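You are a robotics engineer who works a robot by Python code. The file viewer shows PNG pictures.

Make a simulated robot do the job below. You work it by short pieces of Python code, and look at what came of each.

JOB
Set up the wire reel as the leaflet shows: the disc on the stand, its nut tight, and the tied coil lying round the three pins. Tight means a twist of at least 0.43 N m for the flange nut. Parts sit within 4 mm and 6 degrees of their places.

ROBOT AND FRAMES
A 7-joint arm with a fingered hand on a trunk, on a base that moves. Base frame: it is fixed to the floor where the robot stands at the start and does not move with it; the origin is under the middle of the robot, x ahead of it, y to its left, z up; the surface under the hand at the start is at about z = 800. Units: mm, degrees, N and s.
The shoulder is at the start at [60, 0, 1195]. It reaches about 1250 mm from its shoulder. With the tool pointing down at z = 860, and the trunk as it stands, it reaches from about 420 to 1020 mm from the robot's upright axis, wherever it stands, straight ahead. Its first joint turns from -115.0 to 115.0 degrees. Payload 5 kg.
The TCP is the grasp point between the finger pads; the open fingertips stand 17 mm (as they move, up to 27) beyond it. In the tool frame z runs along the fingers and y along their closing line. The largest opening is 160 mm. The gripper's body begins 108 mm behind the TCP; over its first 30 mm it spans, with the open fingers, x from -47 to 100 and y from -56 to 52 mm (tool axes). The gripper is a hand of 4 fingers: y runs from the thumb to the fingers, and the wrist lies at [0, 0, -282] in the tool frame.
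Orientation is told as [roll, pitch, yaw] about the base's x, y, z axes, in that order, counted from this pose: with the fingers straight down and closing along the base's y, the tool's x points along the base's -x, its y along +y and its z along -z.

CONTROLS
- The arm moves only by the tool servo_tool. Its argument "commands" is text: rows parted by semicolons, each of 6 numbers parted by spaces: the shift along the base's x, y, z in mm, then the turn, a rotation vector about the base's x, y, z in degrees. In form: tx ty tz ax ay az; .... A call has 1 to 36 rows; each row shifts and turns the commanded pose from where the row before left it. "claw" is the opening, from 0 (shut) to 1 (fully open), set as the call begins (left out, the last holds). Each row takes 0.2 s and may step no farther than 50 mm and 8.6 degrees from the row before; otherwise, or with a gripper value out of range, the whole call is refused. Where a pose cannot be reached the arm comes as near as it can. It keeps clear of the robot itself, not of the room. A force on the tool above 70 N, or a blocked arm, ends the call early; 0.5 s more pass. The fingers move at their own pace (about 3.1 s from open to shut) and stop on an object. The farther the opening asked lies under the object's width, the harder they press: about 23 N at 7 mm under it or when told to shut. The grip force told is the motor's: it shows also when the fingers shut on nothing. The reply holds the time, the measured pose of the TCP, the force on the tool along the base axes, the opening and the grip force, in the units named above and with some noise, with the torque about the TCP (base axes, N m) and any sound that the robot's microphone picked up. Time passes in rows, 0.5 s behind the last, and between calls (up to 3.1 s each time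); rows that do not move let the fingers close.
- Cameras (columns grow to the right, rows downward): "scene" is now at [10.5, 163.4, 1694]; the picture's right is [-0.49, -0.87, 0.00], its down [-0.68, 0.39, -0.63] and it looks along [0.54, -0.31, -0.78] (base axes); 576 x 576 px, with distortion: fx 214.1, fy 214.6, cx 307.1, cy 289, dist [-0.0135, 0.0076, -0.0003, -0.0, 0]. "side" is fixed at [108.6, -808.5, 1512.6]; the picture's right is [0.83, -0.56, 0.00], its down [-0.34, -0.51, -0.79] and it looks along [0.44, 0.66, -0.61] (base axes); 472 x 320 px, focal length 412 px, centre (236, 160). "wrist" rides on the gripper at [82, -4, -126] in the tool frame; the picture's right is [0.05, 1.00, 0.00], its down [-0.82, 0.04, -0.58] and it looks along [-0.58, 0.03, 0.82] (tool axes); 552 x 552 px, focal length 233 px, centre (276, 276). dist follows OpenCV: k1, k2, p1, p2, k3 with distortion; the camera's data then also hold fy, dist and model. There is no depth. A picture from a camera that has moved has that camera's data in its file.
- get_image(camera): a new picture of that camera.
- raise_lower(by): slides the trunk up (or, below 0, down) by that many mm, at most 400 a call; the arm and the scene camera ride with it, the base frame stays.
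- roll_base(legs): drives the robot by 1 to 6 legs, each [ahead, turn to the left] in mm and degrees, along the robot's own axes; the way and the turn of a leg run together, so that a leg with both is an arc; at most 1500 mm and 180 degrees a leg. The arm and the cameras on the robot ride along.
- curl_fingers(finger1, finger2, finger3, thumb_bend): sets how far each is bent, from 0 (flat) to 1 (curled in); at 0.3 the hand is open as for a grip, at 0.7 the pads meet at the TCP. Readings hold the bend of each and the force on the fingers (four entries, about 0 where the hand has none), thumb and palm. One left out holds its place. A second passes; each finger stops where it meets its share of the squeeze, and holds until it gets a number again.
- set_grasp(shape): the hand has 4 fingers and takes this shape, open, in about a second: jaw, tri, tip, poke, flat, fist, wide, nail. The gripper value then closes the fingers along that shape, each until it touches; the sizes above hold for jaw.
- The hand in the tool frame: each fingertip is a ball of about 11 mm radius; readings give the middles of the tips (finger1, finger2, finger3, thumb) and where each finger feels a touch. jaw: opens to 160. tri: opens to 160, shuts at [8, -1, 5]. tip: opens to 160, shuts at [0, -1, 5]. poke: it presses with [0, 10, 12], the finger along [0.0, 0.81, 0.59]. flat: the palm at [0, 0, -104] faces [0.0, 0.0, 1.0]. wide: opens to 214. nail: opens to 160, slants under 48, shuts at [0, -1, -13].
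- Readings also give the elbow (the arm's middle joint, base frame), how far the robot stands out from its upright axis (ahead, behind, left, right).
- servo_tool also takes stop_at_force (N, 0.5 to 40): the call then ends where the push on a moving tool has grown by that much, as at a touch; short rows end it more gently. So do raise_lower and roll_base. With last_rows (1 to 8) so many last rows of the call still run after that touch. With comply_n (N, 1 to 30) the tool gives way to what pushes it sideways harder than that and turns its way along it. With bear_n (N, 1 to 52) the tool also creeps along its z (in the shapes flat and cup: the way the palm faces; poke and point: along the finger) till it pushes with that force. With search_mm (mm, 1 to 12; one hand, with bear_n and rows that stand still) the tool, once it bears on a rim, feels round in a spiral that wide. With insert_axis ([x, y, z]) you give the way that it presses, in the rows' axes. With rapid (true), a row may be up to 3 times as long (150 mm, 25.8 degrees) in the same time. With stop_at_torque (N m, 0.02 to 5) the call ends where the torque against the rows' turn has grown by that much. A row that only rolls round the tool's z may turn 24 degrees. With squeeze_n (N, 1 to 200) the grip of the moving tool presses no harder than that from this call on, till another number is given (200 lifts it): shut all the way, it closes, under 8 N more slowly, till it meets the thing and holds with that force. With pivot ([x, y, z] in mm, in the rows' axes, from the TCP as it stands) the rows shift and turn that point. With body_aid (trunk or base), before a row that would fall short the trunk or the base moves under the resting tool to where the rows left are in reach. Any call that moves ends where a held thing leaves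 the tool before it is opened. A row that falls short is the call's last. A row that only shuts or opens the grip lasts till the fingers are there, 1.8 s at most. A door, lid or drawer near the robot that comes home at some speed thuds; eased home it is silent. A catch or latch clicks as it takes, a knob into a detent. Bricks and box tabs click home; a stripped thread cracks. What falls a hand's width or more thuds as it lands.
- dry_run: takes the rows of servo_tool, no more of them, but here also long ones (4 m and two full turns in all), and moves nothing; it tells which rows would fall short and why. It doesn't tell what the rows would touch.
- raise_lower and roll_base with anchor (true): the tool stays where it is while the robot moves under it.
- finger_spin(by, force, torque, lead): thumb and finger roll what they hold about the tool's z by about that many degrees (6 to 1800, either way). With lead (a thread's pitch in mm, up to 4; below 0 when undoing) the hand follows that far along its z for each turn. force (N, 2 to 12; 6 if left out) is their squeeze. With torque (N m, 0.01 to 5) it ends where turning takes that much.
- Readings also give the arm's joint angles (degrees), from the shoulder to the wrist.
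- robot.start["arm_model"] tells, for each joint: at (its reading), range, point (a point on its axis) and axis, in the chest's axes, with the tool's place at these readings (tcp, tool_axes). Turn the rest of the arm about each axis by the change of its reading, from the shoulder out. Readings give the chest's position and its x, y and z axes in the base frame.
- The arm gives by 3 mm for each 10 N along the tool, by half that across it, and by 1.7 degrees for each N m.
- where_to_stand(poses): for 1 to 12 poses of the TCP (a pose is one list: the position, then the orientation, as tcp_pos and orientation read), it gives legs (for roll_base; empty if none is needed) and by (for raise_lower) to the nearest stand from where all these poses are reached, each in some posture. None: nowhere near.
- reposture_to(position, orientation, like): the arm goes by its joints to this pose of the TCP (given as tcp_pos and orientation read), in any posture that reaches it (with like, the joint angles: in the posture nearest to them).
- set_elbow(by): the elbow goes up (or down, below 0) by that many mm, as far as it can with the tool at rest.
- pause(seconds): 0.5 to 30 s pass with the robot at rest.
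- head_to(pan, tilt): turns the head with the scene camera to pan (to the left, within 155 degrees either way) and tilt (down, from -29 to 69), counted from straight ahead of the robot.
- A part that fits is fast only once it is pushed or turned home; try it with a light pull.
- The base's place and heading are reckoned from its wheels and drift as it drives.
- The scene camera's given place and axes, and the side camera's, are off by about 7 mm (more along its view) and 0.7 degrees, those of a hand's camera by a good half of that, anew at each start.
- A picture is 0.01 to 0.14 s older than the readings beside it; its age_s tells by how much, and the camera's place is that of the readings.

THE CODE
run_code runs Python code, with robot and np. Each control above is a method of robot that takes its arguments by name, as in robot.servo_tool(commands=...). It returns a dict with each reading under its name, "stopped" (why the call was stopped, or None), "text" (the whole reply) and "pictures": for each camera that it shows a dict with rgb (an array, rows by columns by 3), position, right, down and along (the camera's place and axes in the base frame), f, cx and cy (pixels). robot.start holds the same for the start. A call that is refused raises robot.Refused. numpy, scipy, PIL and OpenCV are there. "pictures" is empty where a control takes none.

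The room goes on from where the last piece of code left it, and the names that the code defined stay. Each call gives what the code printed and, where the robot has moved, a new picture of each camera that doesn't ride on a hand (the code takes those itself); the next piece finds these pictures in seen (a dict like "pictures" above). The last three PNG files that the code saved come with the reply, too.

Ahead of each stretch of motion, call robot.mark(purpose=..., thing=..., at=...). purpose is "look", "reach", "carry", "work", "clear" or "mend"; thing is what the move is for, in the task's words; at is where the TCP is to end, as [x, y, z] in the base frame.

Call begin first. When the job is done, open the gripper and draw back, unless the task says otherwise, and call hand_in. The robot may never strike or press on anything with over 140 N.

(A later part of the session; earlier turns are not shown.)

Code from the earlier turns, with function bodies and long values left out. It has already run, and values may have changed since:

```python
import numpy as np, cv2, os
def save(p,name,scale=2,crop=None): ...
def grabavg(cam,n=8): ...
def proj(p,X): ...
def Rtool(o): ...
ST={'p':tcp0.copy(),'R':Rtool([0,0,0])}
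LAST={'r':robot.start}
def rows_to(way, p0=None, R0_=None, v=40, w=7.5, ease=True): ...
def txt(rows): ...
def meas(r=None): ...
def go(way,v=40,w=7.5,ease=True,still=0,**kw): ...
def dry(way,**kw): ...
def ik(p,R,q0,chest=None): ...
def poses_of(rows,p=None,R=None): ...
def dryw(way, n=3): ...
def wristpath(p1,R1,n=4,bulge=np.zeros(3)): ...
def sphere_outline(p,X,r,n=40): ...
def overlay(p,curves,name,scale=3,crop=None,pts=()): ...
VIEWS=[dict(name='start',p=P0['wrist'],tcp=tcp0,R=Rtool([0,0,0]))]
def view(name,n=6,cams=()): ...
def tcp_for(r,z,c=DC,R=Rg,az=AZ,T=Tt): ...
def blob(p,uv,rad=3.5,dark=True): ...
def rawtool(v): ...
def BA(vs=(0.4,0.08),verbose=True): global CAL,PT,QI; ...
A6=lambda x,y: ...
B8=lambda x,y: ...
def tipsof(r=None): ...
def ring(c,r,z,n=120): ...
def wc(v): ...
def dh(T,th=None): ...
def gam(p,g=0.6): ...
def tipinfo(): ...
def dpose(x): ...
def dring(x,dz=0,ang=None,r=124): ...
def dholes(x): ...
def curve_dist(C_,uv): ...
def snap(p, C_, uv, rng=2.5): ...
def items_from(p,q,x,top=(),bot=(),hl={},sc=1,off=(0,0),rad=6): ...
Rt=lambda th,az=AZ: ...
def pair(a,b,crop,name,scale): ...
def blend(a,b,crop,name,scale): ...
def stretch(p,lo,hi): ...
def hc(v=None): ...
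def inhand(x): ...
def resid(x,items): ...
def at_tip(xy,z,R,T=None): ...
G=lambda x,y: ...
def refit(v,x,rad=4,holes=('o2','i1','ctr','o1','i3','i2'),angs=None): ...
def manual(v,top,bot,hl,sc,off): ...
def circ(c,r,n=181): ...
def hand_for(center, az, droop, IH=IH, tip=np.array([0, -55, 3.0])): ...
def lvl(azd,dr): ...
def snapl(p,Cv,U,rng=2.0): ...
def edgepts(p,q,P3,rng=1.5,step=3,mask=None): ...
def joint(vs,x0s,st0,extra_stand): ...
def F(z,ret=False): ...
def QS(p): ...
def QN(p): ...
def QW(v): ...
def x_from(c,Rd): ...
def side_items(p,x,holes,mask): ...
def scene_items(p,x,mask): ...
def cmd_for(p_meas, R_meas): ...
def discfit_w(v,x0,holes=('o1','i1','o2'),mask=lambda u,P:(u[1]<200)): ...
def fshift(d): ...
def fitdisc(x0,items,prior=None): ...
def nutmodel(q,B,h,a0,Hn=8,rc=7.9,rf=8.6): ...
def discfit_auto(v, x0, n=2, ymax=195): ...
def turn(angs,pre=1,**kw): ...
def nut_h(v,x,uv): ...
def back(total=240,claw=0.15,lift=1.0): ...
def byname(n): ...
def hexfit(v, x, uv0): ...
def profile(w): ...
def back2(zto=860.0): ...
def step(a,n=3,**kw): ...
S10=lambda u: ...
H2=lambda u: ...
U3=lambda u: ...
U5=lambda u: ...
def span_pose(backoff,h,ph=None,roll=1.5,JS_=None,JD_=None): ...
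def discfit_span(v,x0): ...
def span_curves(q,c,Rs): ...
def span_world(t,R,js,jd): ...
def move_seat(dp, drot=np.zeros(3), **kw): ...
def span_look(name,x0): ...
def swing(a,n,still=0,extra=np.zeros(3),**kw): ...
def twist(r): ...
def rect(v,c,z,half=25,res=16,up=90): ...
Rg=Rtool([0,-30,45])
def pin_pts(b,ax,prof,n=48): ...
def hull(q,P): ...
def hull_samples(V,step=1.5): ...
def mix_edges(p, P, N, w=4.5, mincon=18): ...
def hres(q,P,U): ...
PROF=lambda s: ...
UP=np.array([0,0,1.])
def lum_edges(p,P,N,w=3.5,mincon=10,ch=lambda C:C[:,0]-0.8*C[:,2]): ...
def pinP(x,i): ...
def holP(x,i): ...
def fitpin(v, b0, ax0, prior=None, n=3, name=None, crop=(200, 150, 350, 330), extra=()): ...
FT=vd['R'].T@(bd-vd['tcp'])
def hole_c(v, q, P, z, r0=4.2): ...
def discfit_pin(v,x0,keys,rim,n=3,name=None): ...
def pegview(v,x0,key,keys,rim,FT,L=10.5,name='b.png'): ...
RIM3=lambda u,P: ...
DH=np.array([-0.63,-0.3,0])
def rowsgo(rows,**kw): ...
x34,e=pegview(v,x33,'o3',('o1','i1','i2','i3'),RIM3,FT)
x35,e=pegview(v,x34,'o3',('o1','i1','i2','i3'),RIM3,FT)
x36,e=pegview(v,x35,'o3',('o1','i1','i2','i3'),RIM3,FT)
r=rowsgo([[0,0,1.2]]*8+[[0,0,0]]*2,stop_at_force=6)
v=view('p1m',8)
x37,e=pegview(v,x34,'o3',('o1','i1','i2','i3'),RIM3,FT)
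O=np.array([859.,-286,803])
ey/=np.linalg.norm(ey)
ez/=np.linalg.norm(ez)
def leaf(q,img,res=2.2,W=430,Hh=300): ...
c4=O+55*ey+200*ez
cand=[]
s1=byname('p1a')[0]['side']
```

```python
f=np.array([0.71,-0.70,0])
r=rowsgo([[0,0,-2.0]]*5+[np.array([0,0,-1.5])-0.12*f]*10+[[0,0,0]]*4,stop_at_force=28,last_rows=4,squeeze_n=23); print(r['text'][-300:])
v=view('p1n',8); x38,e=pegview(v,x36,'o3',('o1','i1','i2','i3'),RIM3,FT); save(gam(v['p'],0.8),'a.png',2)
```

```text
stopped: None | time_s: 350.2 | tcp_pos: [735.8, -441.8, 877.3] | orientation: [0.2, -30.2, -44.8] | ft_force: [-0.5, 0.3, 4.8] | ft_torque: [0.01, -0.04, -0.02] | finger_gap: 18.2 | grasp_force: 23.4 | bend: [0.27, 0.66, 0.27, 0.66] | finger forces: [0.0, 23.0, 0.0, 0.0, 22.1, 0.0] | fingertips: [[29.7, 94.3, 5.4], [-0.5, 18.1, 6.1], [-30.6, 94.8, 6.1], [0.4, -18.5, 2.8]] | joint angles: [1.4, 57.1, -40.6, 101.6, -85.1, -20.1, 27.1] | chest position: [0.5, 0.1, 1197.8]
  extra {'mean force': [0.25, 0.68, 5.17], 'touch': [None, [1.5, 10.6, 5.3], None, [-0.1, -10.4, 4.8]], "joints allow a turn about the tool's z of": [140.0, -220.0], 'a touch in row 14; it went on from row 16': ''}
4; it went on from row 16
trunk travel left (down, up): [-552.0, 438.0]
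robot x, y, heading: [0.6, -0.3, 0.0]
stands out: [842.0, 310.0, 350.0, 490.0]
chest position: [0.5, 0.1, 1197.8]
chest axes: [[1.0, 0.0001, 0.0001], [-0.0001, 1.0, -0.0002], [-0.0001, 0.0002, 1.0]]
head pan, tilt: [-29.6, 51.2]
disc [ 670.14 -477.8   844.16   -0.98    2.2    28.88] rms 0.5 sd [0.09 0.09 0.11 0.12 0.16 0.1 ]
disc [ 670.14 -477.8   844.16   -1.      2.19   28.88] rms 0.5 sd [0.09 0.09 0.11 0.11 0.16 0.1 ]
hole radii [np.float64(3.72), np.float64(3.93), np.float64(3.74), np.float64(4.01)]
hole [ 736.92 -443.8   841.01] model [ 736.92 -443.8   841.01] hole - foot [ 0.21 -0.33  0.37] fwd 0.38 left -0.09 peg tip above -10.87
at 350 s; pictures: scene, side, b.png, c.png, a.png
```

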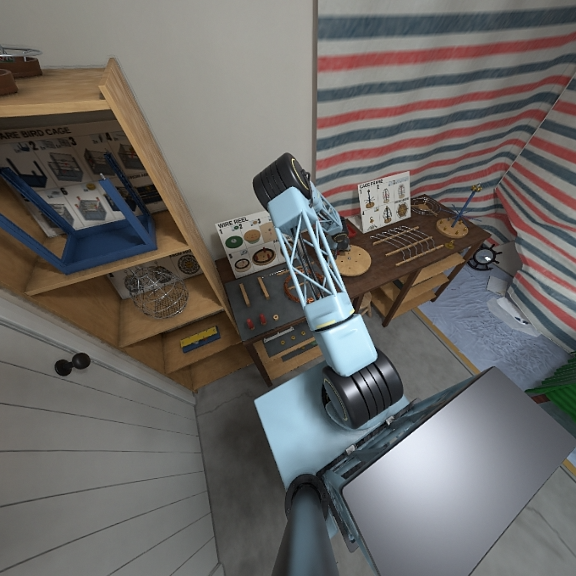

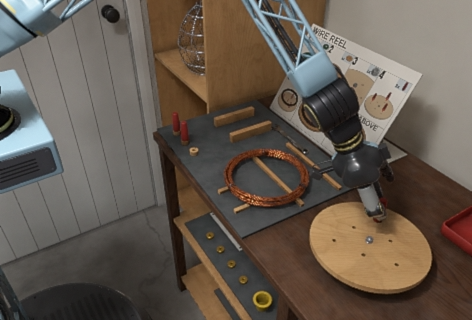

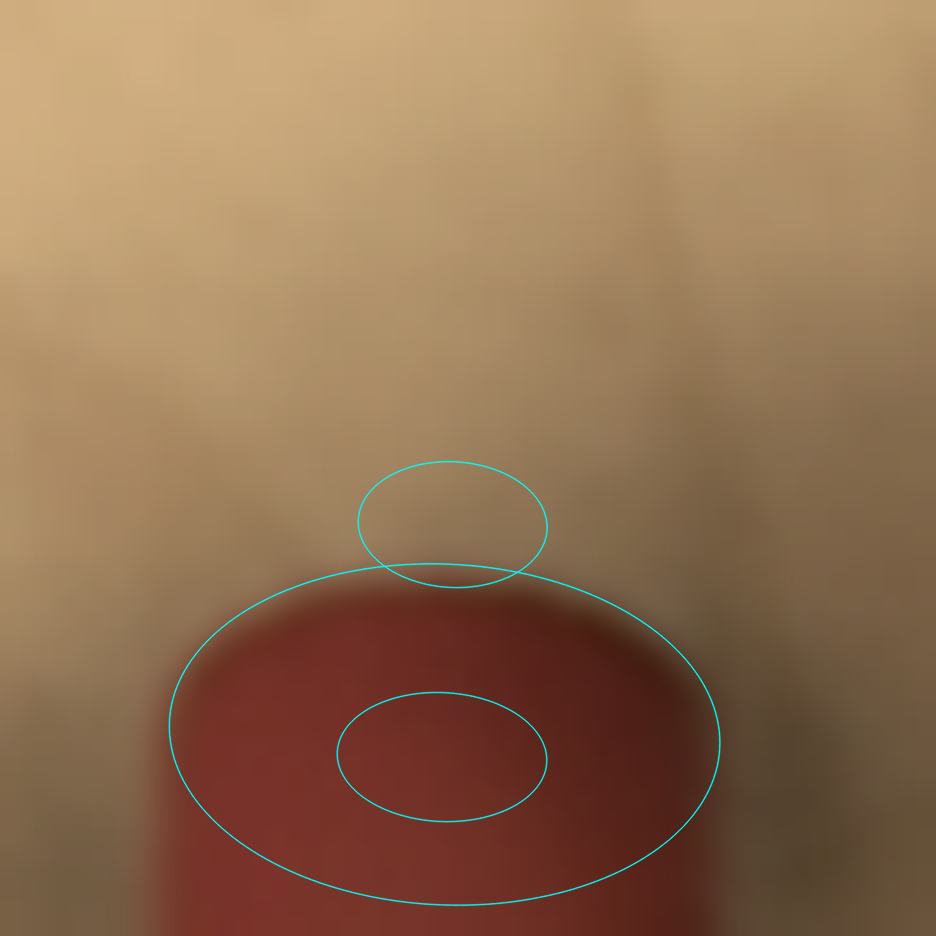

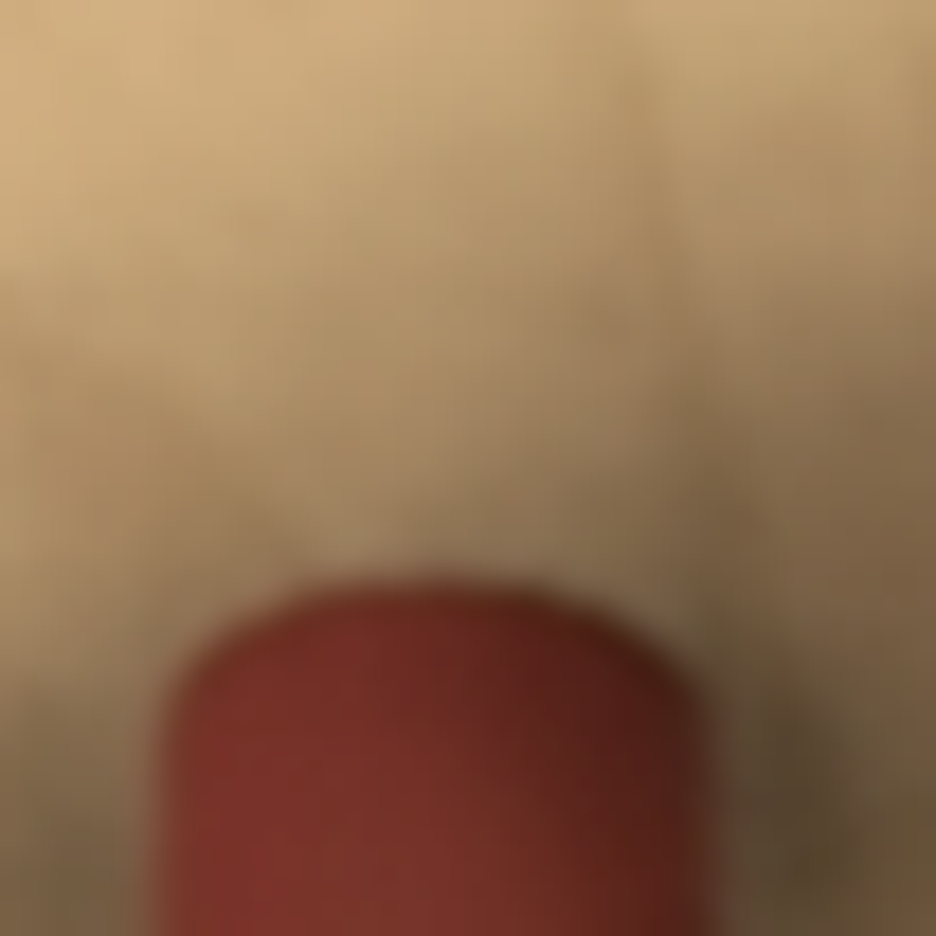

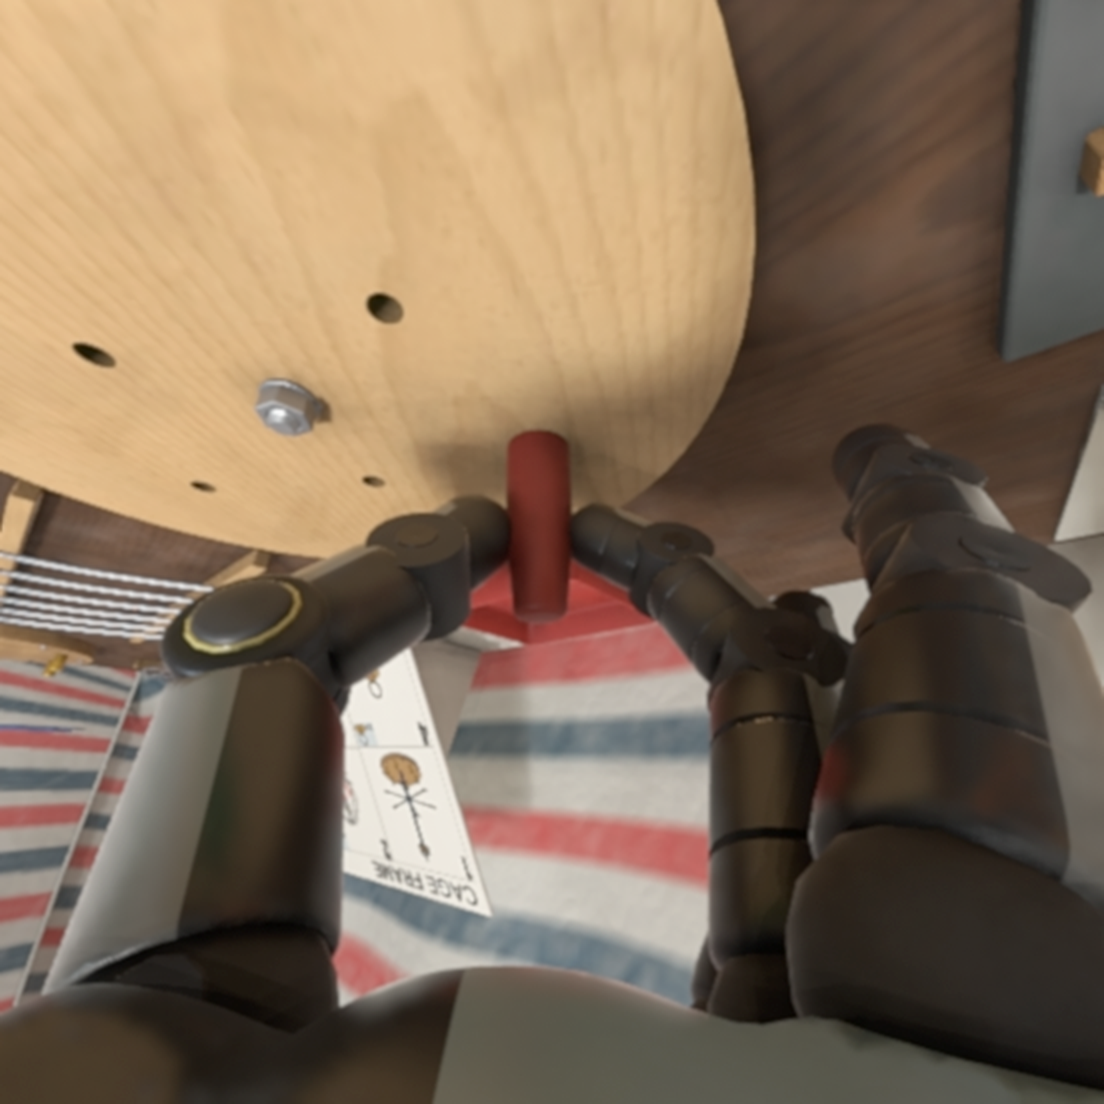

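```python
ST['p'],ST['R']=meas()
r=rowsgo([[0,0,1.5]]*5+[[0,0,0]]*3,stop_at_force=10)
v=view('p1o',8); x39,e=pegview(v,x37,'o3',('o1','i1','i2','i3'),RIM3,FT)
```

```text
stopped: None | time_s: 352.0 | tcp_pos: [737.1, -440.0, 881.9] | orientation: [0.0, -30.0, -44.6] | ft_force: [-0.5, -0.9, -0.3] | ft_torque: [-0.05, 0.0, 0.02] | finger_gap: 17.9 | grasp_force: 22.9 | bend: [0.27, 0.66, 0.27, 0.66] | finger forces: [0.1, 20.8, 0.0, 0.0, 21.0, 0.0] | fingertips: [[29.7, 94.3, 5.4], [0.8, 18.5, 6.5], [-30.6, 94.8, 6.1], [0.4, -18.5, 2.8]] | joint angles: [1.1, 56.7, -40.9, 101.8, -86.5, -20.1, 28.4] | chest position: [0.7, -0.1, 1197.8]
  extra {'mean force': [-0.31, -0.08, -0.41], 'touch': [None, [0.9, 11.7, 5.6], None, [-0.3, -10.8, 5.0]], "joints allow a turn about the tool's z of": [140.0, -220.0]}
disc [ 670.97 -476.73  843.04    0.28   -0.28   28.97] rms 0.52 sd [0.09 0.09 0.12 0.11 0.17 0.1 ]
disc [ 670.97 -476.73  843.03    0.27   -0.29   28.97] rms 0.51 sd [0.09 0.09 0.12 0.1  0.16 0.11]
hole radii [np.float64(3.65), np.float64(3.88), np.float64(3.72), np.float64(4.01)]
hole [ 737.75 -442.6   843.52] model [ 737.75 -442.6   843.52] hole - foot [-0.1  -0.94 -1.72] fwd 0.59 left -0.74 peg tip above -8.78
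at 352 s; pictures: scene, side, b.png, c.png
```

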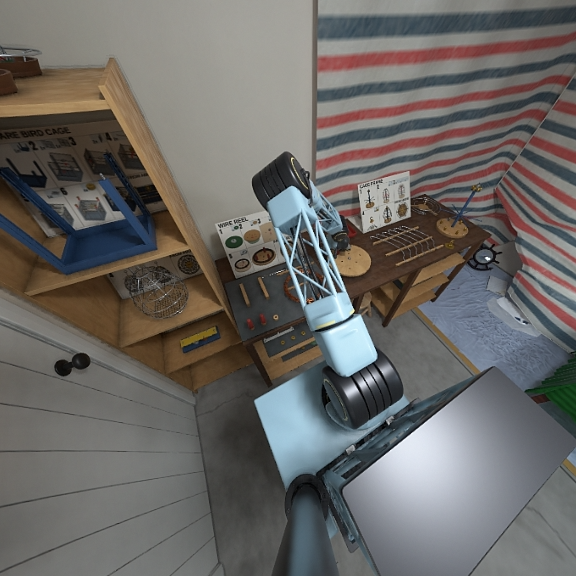

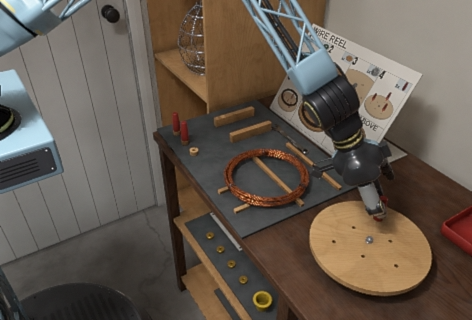

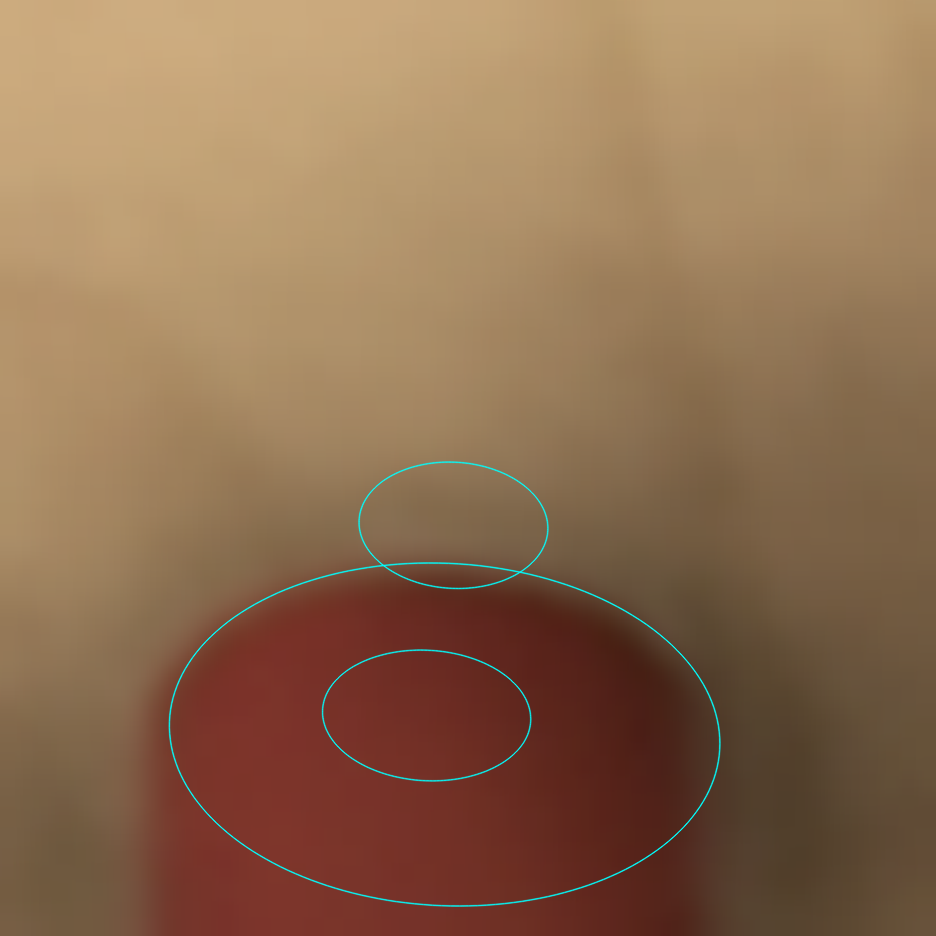

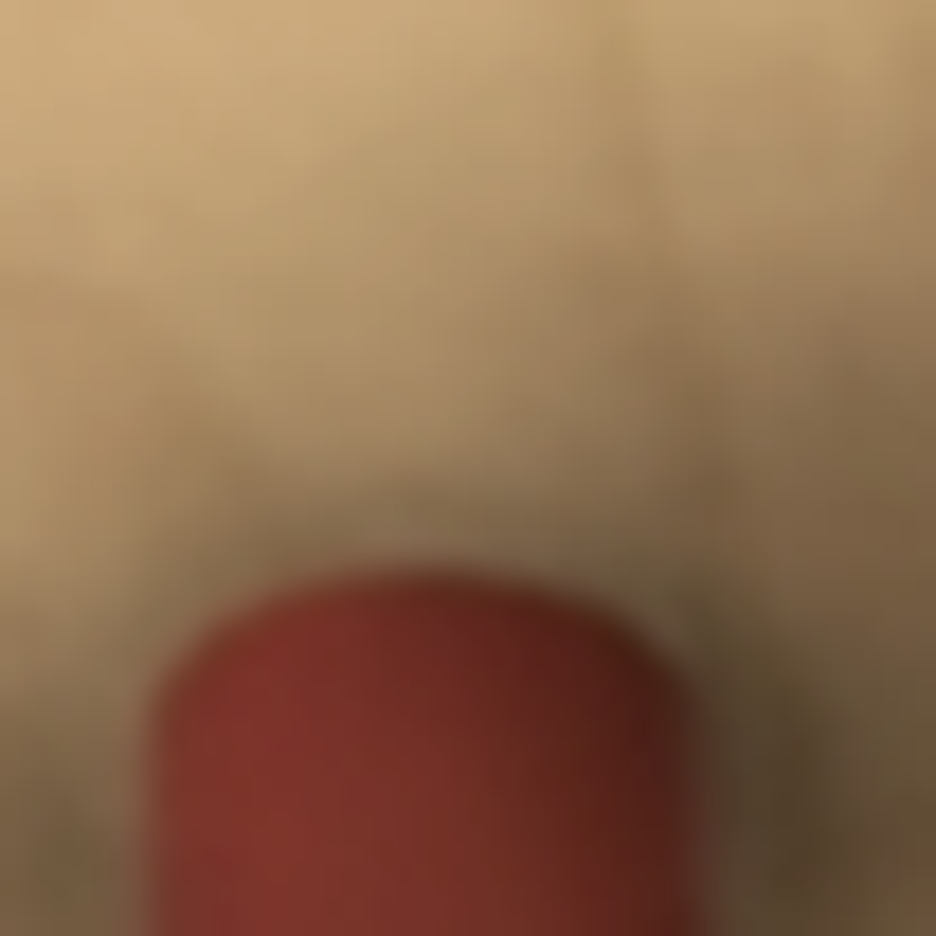

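```python
robot.mark(purpose='work',thing='first pin into its hole',at=[737,-441,879.5])
r=rowsgo([[-0.2,-0.2,-1.8],[-0.1,-0.1,-1.8],[0,0,-0.6]])
robot.mark(purpose='clear',thing='first pin',at=[722,-426,915])
r=rowsgo([[0,0,0]]*4,claw=0.28)
v=view('p1p',8); save(gam(v['p'],0.8),'a.png',2)
x40,e=pegview(v,x39,'o3',('o1','i1','i2','i3'),RIM3,FT)
b,a=fitpin(v,dholes(x40)['o3'],UP,prior=lambda b,a:list(np.degrees(a[:2])/1.5)); print(b-dholes(x40)['o3'])
```

```text
stopped: None | time_s: 353.1 | tcp_pos: [737.2, -442.1, 879.0] | orientation: [0.0, -30.1, -44.7] | ft_force: [-0.2, 1.7, 2.4] | ft_torque: [0.02, -0.04, 0.01] | finger_gap: 17.9 | grasp_force: 22.7 | bend: [0.27, 0.66, 0.27, 0.66] | finger forces: [0.0, 21.3, 0.0, 0.1, 21.0, 0.0] | fingertips: [[29.7, 94.3, 5.4], [0.8, 18.5, 6.5], [-30.6, 94.8, 6.1], [0.4, -18.5, 2.8]] | joint angles: [1.4, 57.0, -40.7, 101.5, -85.9, -20.1, 27.9] | chest position: [0.7, -0.1, 1197.8]
  extra {'touch': [None, [1.5, 10.4, 7.0], None, [0.8, -10.2, 5.3]], "joints allow a turn about the tool's z of": [140.0, -220.0]}
stopped: None | time_s: 355.0 | tcp_pos: [738.0, -441.8, 876.5] | orientation: [0.0, -30.0, -44.6] | ft_force: [-0.3, -1.0, -0.2] | ft_torque: [0.02, -0.01, -0.03] | finger_gap: 44.8 | grasp_force: 0.0 | bend: [0.02, 0.59, 0.01, 0.59] | finger forces: [0.1, 0.0, 0.0, 0.0, 0.0, 0.0] | fingertips: [[29.3, 124.5, -14.9], [0.2, 32.5, 5.6], [-30.1, 125.7, -15.7], [1.0, -34.5, 4.5]] | joint angles: [1.4, 57.1, -40.7, 101.5, -85.9, -20.1, 27.8] | chest position: [0.7, -0.1, 1197.8]
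  extra {'mean force': [-0.19, -0.1, 0.76], "joints allow a turn about the tool's z of": [140.0, -220.0]}
disc [ 671.1  -477.07  841.64    0.28   -0.21   28.38] rms 0.53 sd [0.09 0.09 0.12 0.11 0.18 0.1 ]
disc [ 671.11 -477.07  841.65    0.26   -0.23   28.38] rms 0.53 sd [0.09 0.09 0.12 0.11 0.18 0.1 ]
hole radii [np.float64(3.65), np.float64(3.87), np.float64(3.67), np.float64(4.02)]
hole [ 738.24 -443.63  842.06] model [ 738.24 -443.63  842.06] hole - foot [-0.51 -0.17  2.22] fwd -0.25 left -0.48 peg tip above -12.72
pin foot [ 738.82 -445.27  840.98] axis(deg off up) [-0.12 -0.19] sd [0.57 0.56 0.6  1.23 0.73] rms px 0.14 141
[ 0.58 -1.64 -1.08]
at 355 s; pictures: scene, side, a.png, b.png, c.png
```

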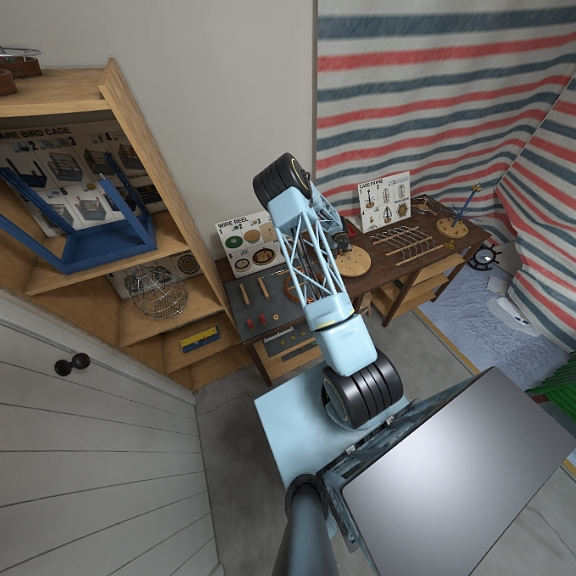

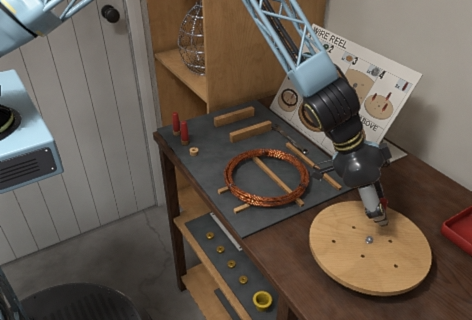

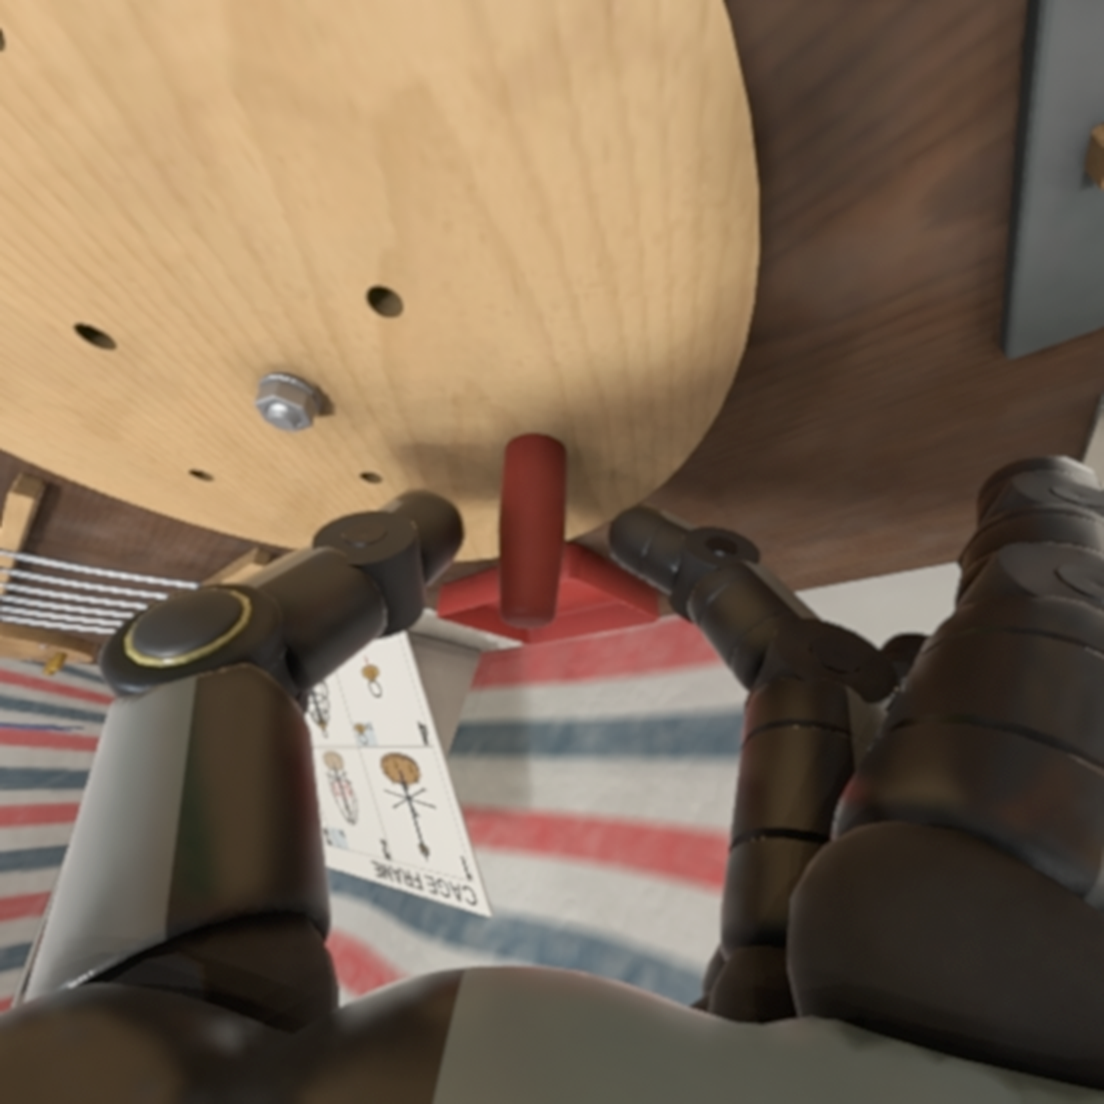

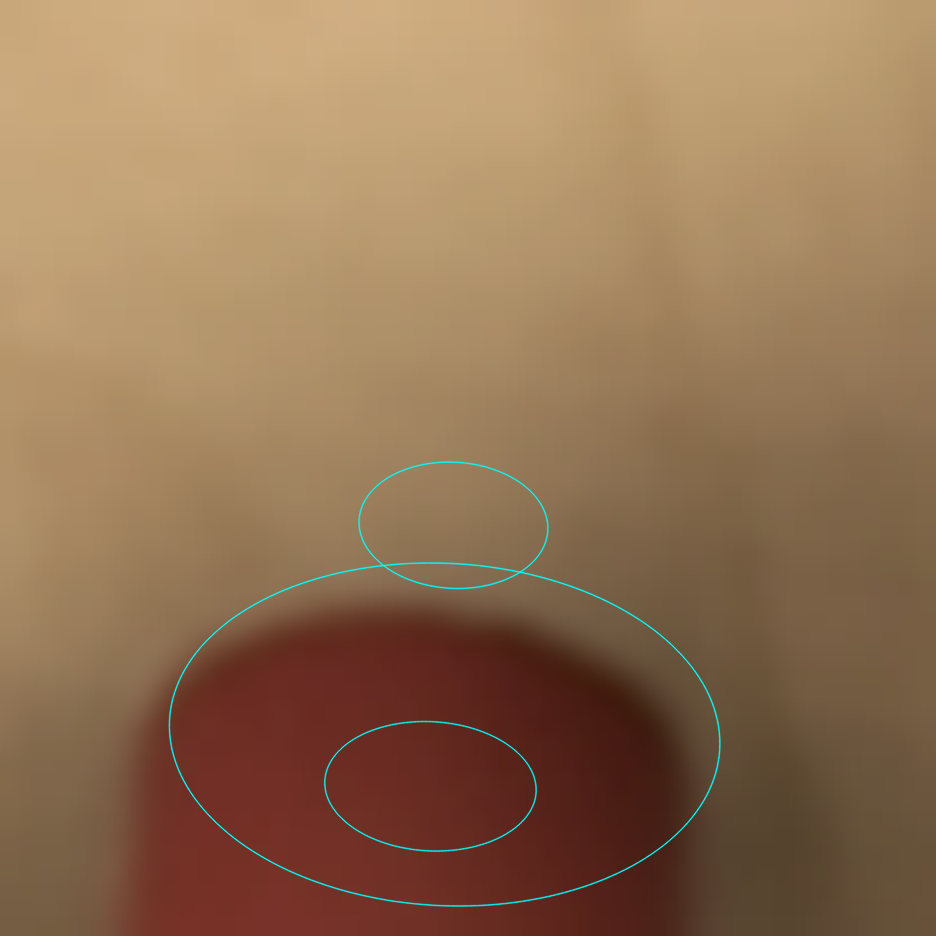

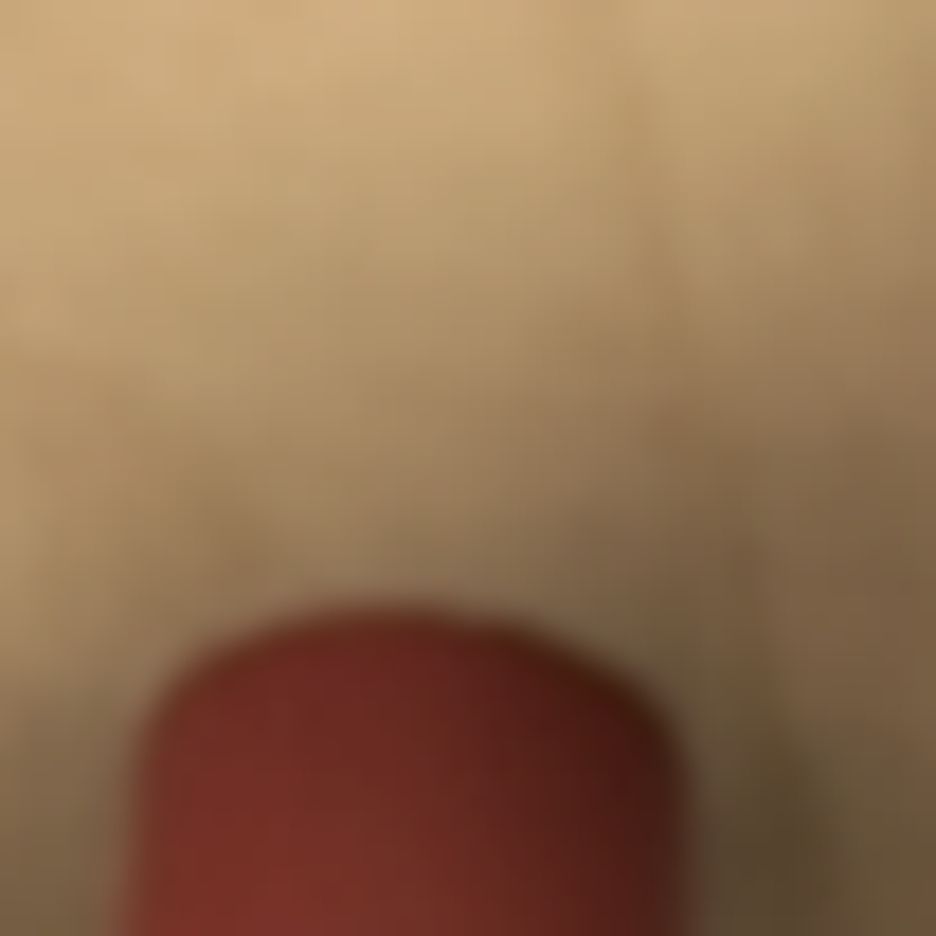

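```python
def to_pin(P,thing):
    G=np.r_[P,825+33]-Rg@np.array([0,-1,5.])
    t,R=meas(); off=ST['p']-t
    z=R[:,2]; y0=LAST['r']['orientation'][2]
    way=[(ST['p']-38*z,None),(ST['p']-60*z+[-10,25,12],Rtool([0,-30,y0+(45-y0)*0.08])),(np.array([600,-170,950.]),Rtool([0,-30,y0+(45-y0)*0.6])),(G-72*Rg[:,2]+[0,-20,0],Rg),(G-30*Rg[:,2],Rg),(G,Rg)]
    return G,way
G2,way=to_pin([537.0,102.3],'second pin'); print(ST['p']-meas()[0],G2); print(dryw(way)['text'])
rows,_,_=rows_to(way,v=30); print(len(rows)); print(np.round(np.linalg.norm(rows[:,:3],axis=1)))
robot.mark(purpose='reach',thing='second pin',at=list(np.round(G2)))
r=go(way,v=30)
v=view('p2b',10); save(gam(v['p'],0.8),'a.png',2)
def grip_off(v,P):
    b,a=fitpin(v,np.r_[P,825],UP,prior=lambda b,a:list(np.degrees(a[:2])/0.4),name='b.png')
    print('foot in tool',v['R'].T@(b-v['tcp']),'wanted',FT)
    e=b-(v['tcp']+v['R']@FT); print('move',e); return b,e
b2,e=grip_off(v,[537.0,102.3])
```

```text
[-2.5 -0.3  4.1] [534.53 101.24 862.33]
would fall short: row 12 (row 12: joint 4 at its end (1 is at the shoulder); short by 11.0 mm and 1.0 degrees; another posture of the arm reaches the last pose; with body_aid the robot looks for a place from which the rows are in reach)
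fingertips at the last pose, as now bent (base frame): [[424.0, 166.0, 858.0], [515.0, 127.0, 855.0], [460.0, 203.0, 887.0], [562.0, 79.0, 856.0]]
would fall short: row 12 (row 12: joint 4 at its end (1 is at the shoulder); short by 11.0 mm and 1.0 degrees; another posture of the arm reaches the last pose; with body_aid the robot looks for a place from which the rows are in reach)
fingertips at the last pose, as now bent (base frame): [[424.0, 166.0, 858.0], [515.0, 127.0, 855.0], [460.0, 203.0, 887.0], [562.0, 79.0, 856.0]]
24
[14. 25. 31. 26. 26. 28. 29. 30. 31. 31. 31. 30. 30. 31. 32. 32. 31. 30. 28. 25. 24. 32. 25. 14.]
stopped: None | time_s: 359.2 | tcp_pos: [525.0, 5.2, 935.2] | orientation: [-0.3, -29.5, 36.0] | ft_force: [-0.2, 0.4, -0.4] | ft_torque: [0.02, 0.02, 0.01] | finger_gap: 44.8 | grasp_force: 0.1 | bend: [0.02, 0.59, 0.01, 0.59] | finger forces: [0.1, 0.1, 0.1, 0.0, 0.0, 0.0] | fingertips: [[31.4, 125.4, -15.0], [0.2, 32.5, 5.6], [-30.1, 125.7, -15.7], [1.0, -34.5, 4.5]] | joint angles: [-25.3, 32.2, -41.1, 146.7, -69.5, -43.1, -60.8] | chest position: [0.8, -0.1, 1197.7]
  extra {'out of reach, approached as far as the arm can': 'row 19 (row 19: joint 4 at its end (1 is at the shoulder); short by 18.0 mm and 3.0 degrees)', "joints allow a turn about the tool's z of": [360.0, -120.0]}
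pin foot [538.45 104.   825.69] axis(deg off up) [ 0.02 -0.31] sd [0.84 1.2  1.24 0.29 0.69] rms px 0.33 118
foot in tool [ -6.09  72.7  128.89] wanted [16.86 -0.66 32.6 ]
move [ 11.85  98.66 -72.84]
at 359 s; pictures: scene, side, a.png, b.png
```

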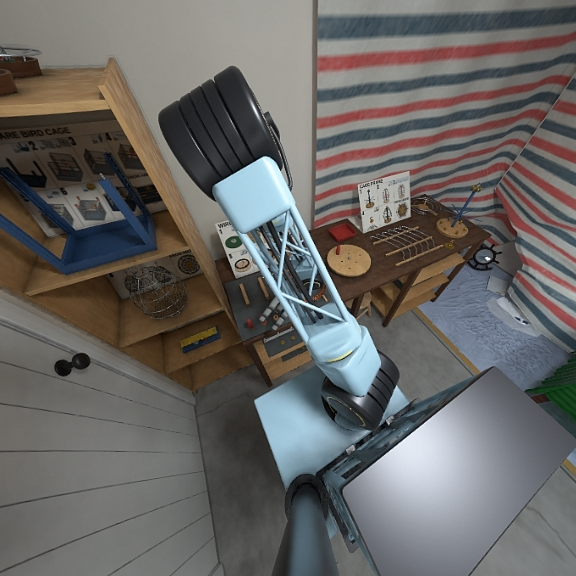

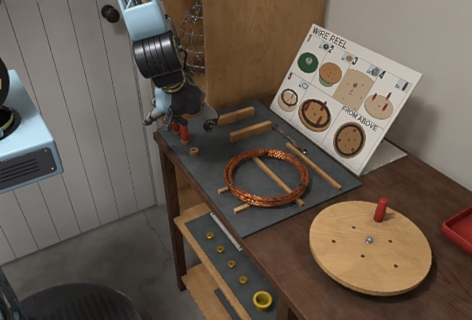

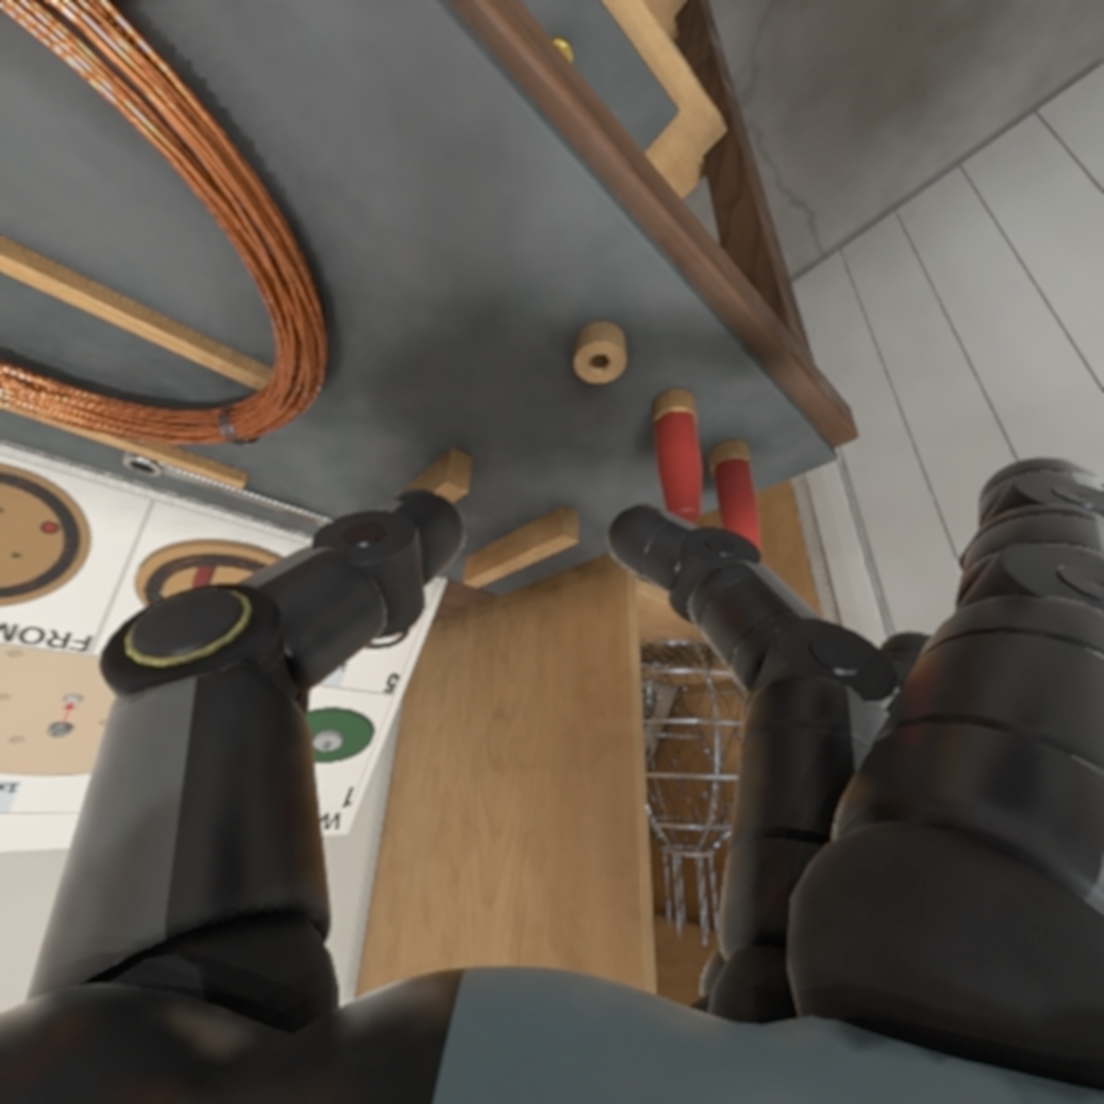

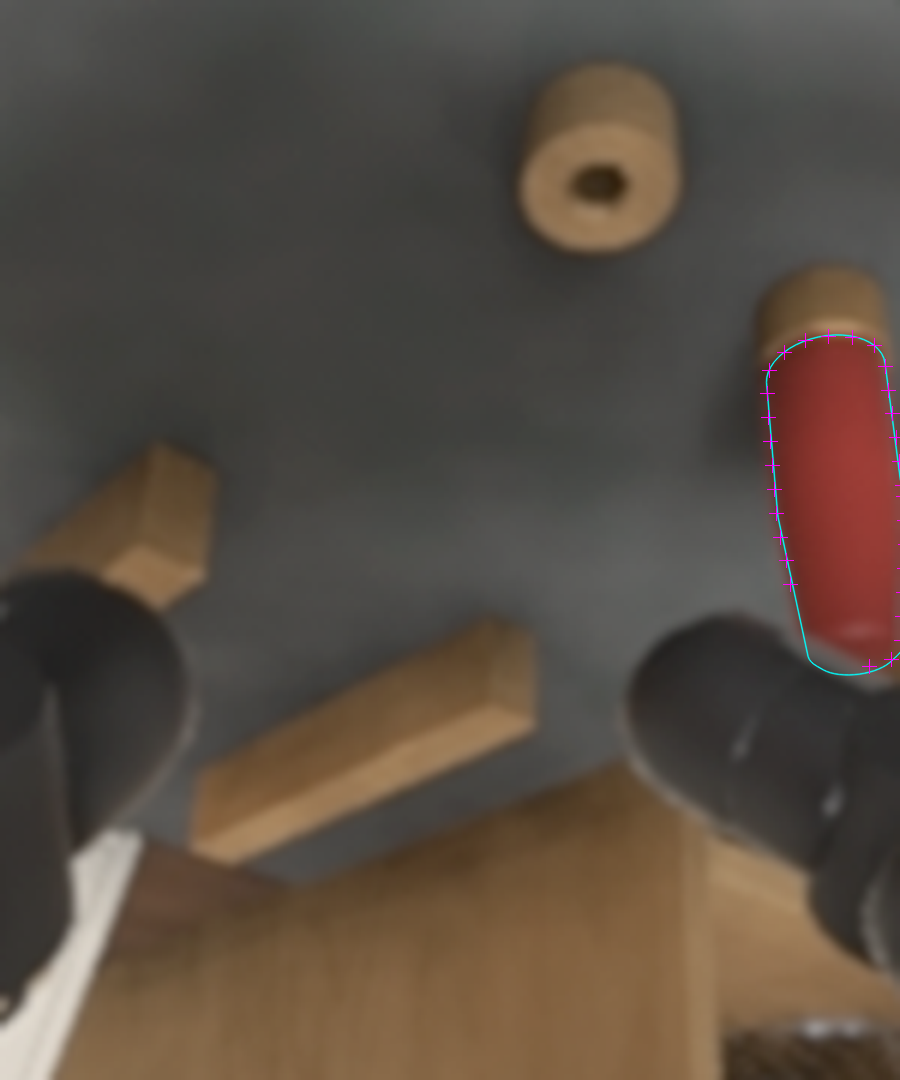

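```python
ST['p'],ST['R']=meas()
Rg=Rtool([0,-30,55])
G2=np.r_[537.6,102.8,825+33]-Rg@np.array([0,-1,5.])
way=[(G2-55*Rg[:,2]+[6,-12,0],Rtool([0,-30,50])),(G2-25*Rg[:,2],Rg),(G2,Rg)]
d=dryw(way); ok='every row is in reach' in d['text']
if ok:
    robot.mark(purpose='reach',thing='second pin',at=list(np.round(G2)))
    r=go(way,v=20)
    v=view('p2b',10); save(gam(v['p'],0.8),'a.png',2)
    b2,e=grip_off(v,[537.6,102.8])
```

```text
every row is in reach
fingertips at the last pose, as now bent (base frame): [[411.0, 145.0, 858.0], [507.0, 122.0, 854.0], [441.0, 188.0, 888.0], [563.0, 83.0, 855.0]]
stopped: None | time_s: 361.1 | tcp_pos: [534.1, 102.4, 858.9] | orientation: [0.3, -30.1, 54.8] | ft_force: [-0.5, 0.1, 0.6] | ft_torque: [0.0, 0.03, -0.01] | finger_gap: 44.8 | grasp_force: 0.1 | bend: [0.02, 0.59, 0.01, 0.59] | finger forces: [0.1, 0.0, 0.0, 0.0, 0.0, 0.0] | fingertips: [[31.4, 125.4, -15.0], [0.2, 32.5, 5.6], [-30.1, 125.7, -15.7], [1.0, -34.5, 4.5]] | joint angles: [-28.5, 44.0, -33.1, 140.9, -66.2, -49.3, -71.4] | chest position: [-0.2, -0.5, 1196.5]
  extra {"joints allow a turn about the tool's z of": [360.0, -130.0]}
pin foot [538.78 103.73 823.37] axis(deg off up) [ 0.19 -0.04] sd [0.22 0.29 0.23 0.24 0.42] rms px 0.29 230
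foot in tool [14.55 -3.23 32.62] wanted [16.86 -0.66 32.6 ]
move [3.27 0.16 1.13]
at 361 s; pictures: scene, side, a.png, b.png
```

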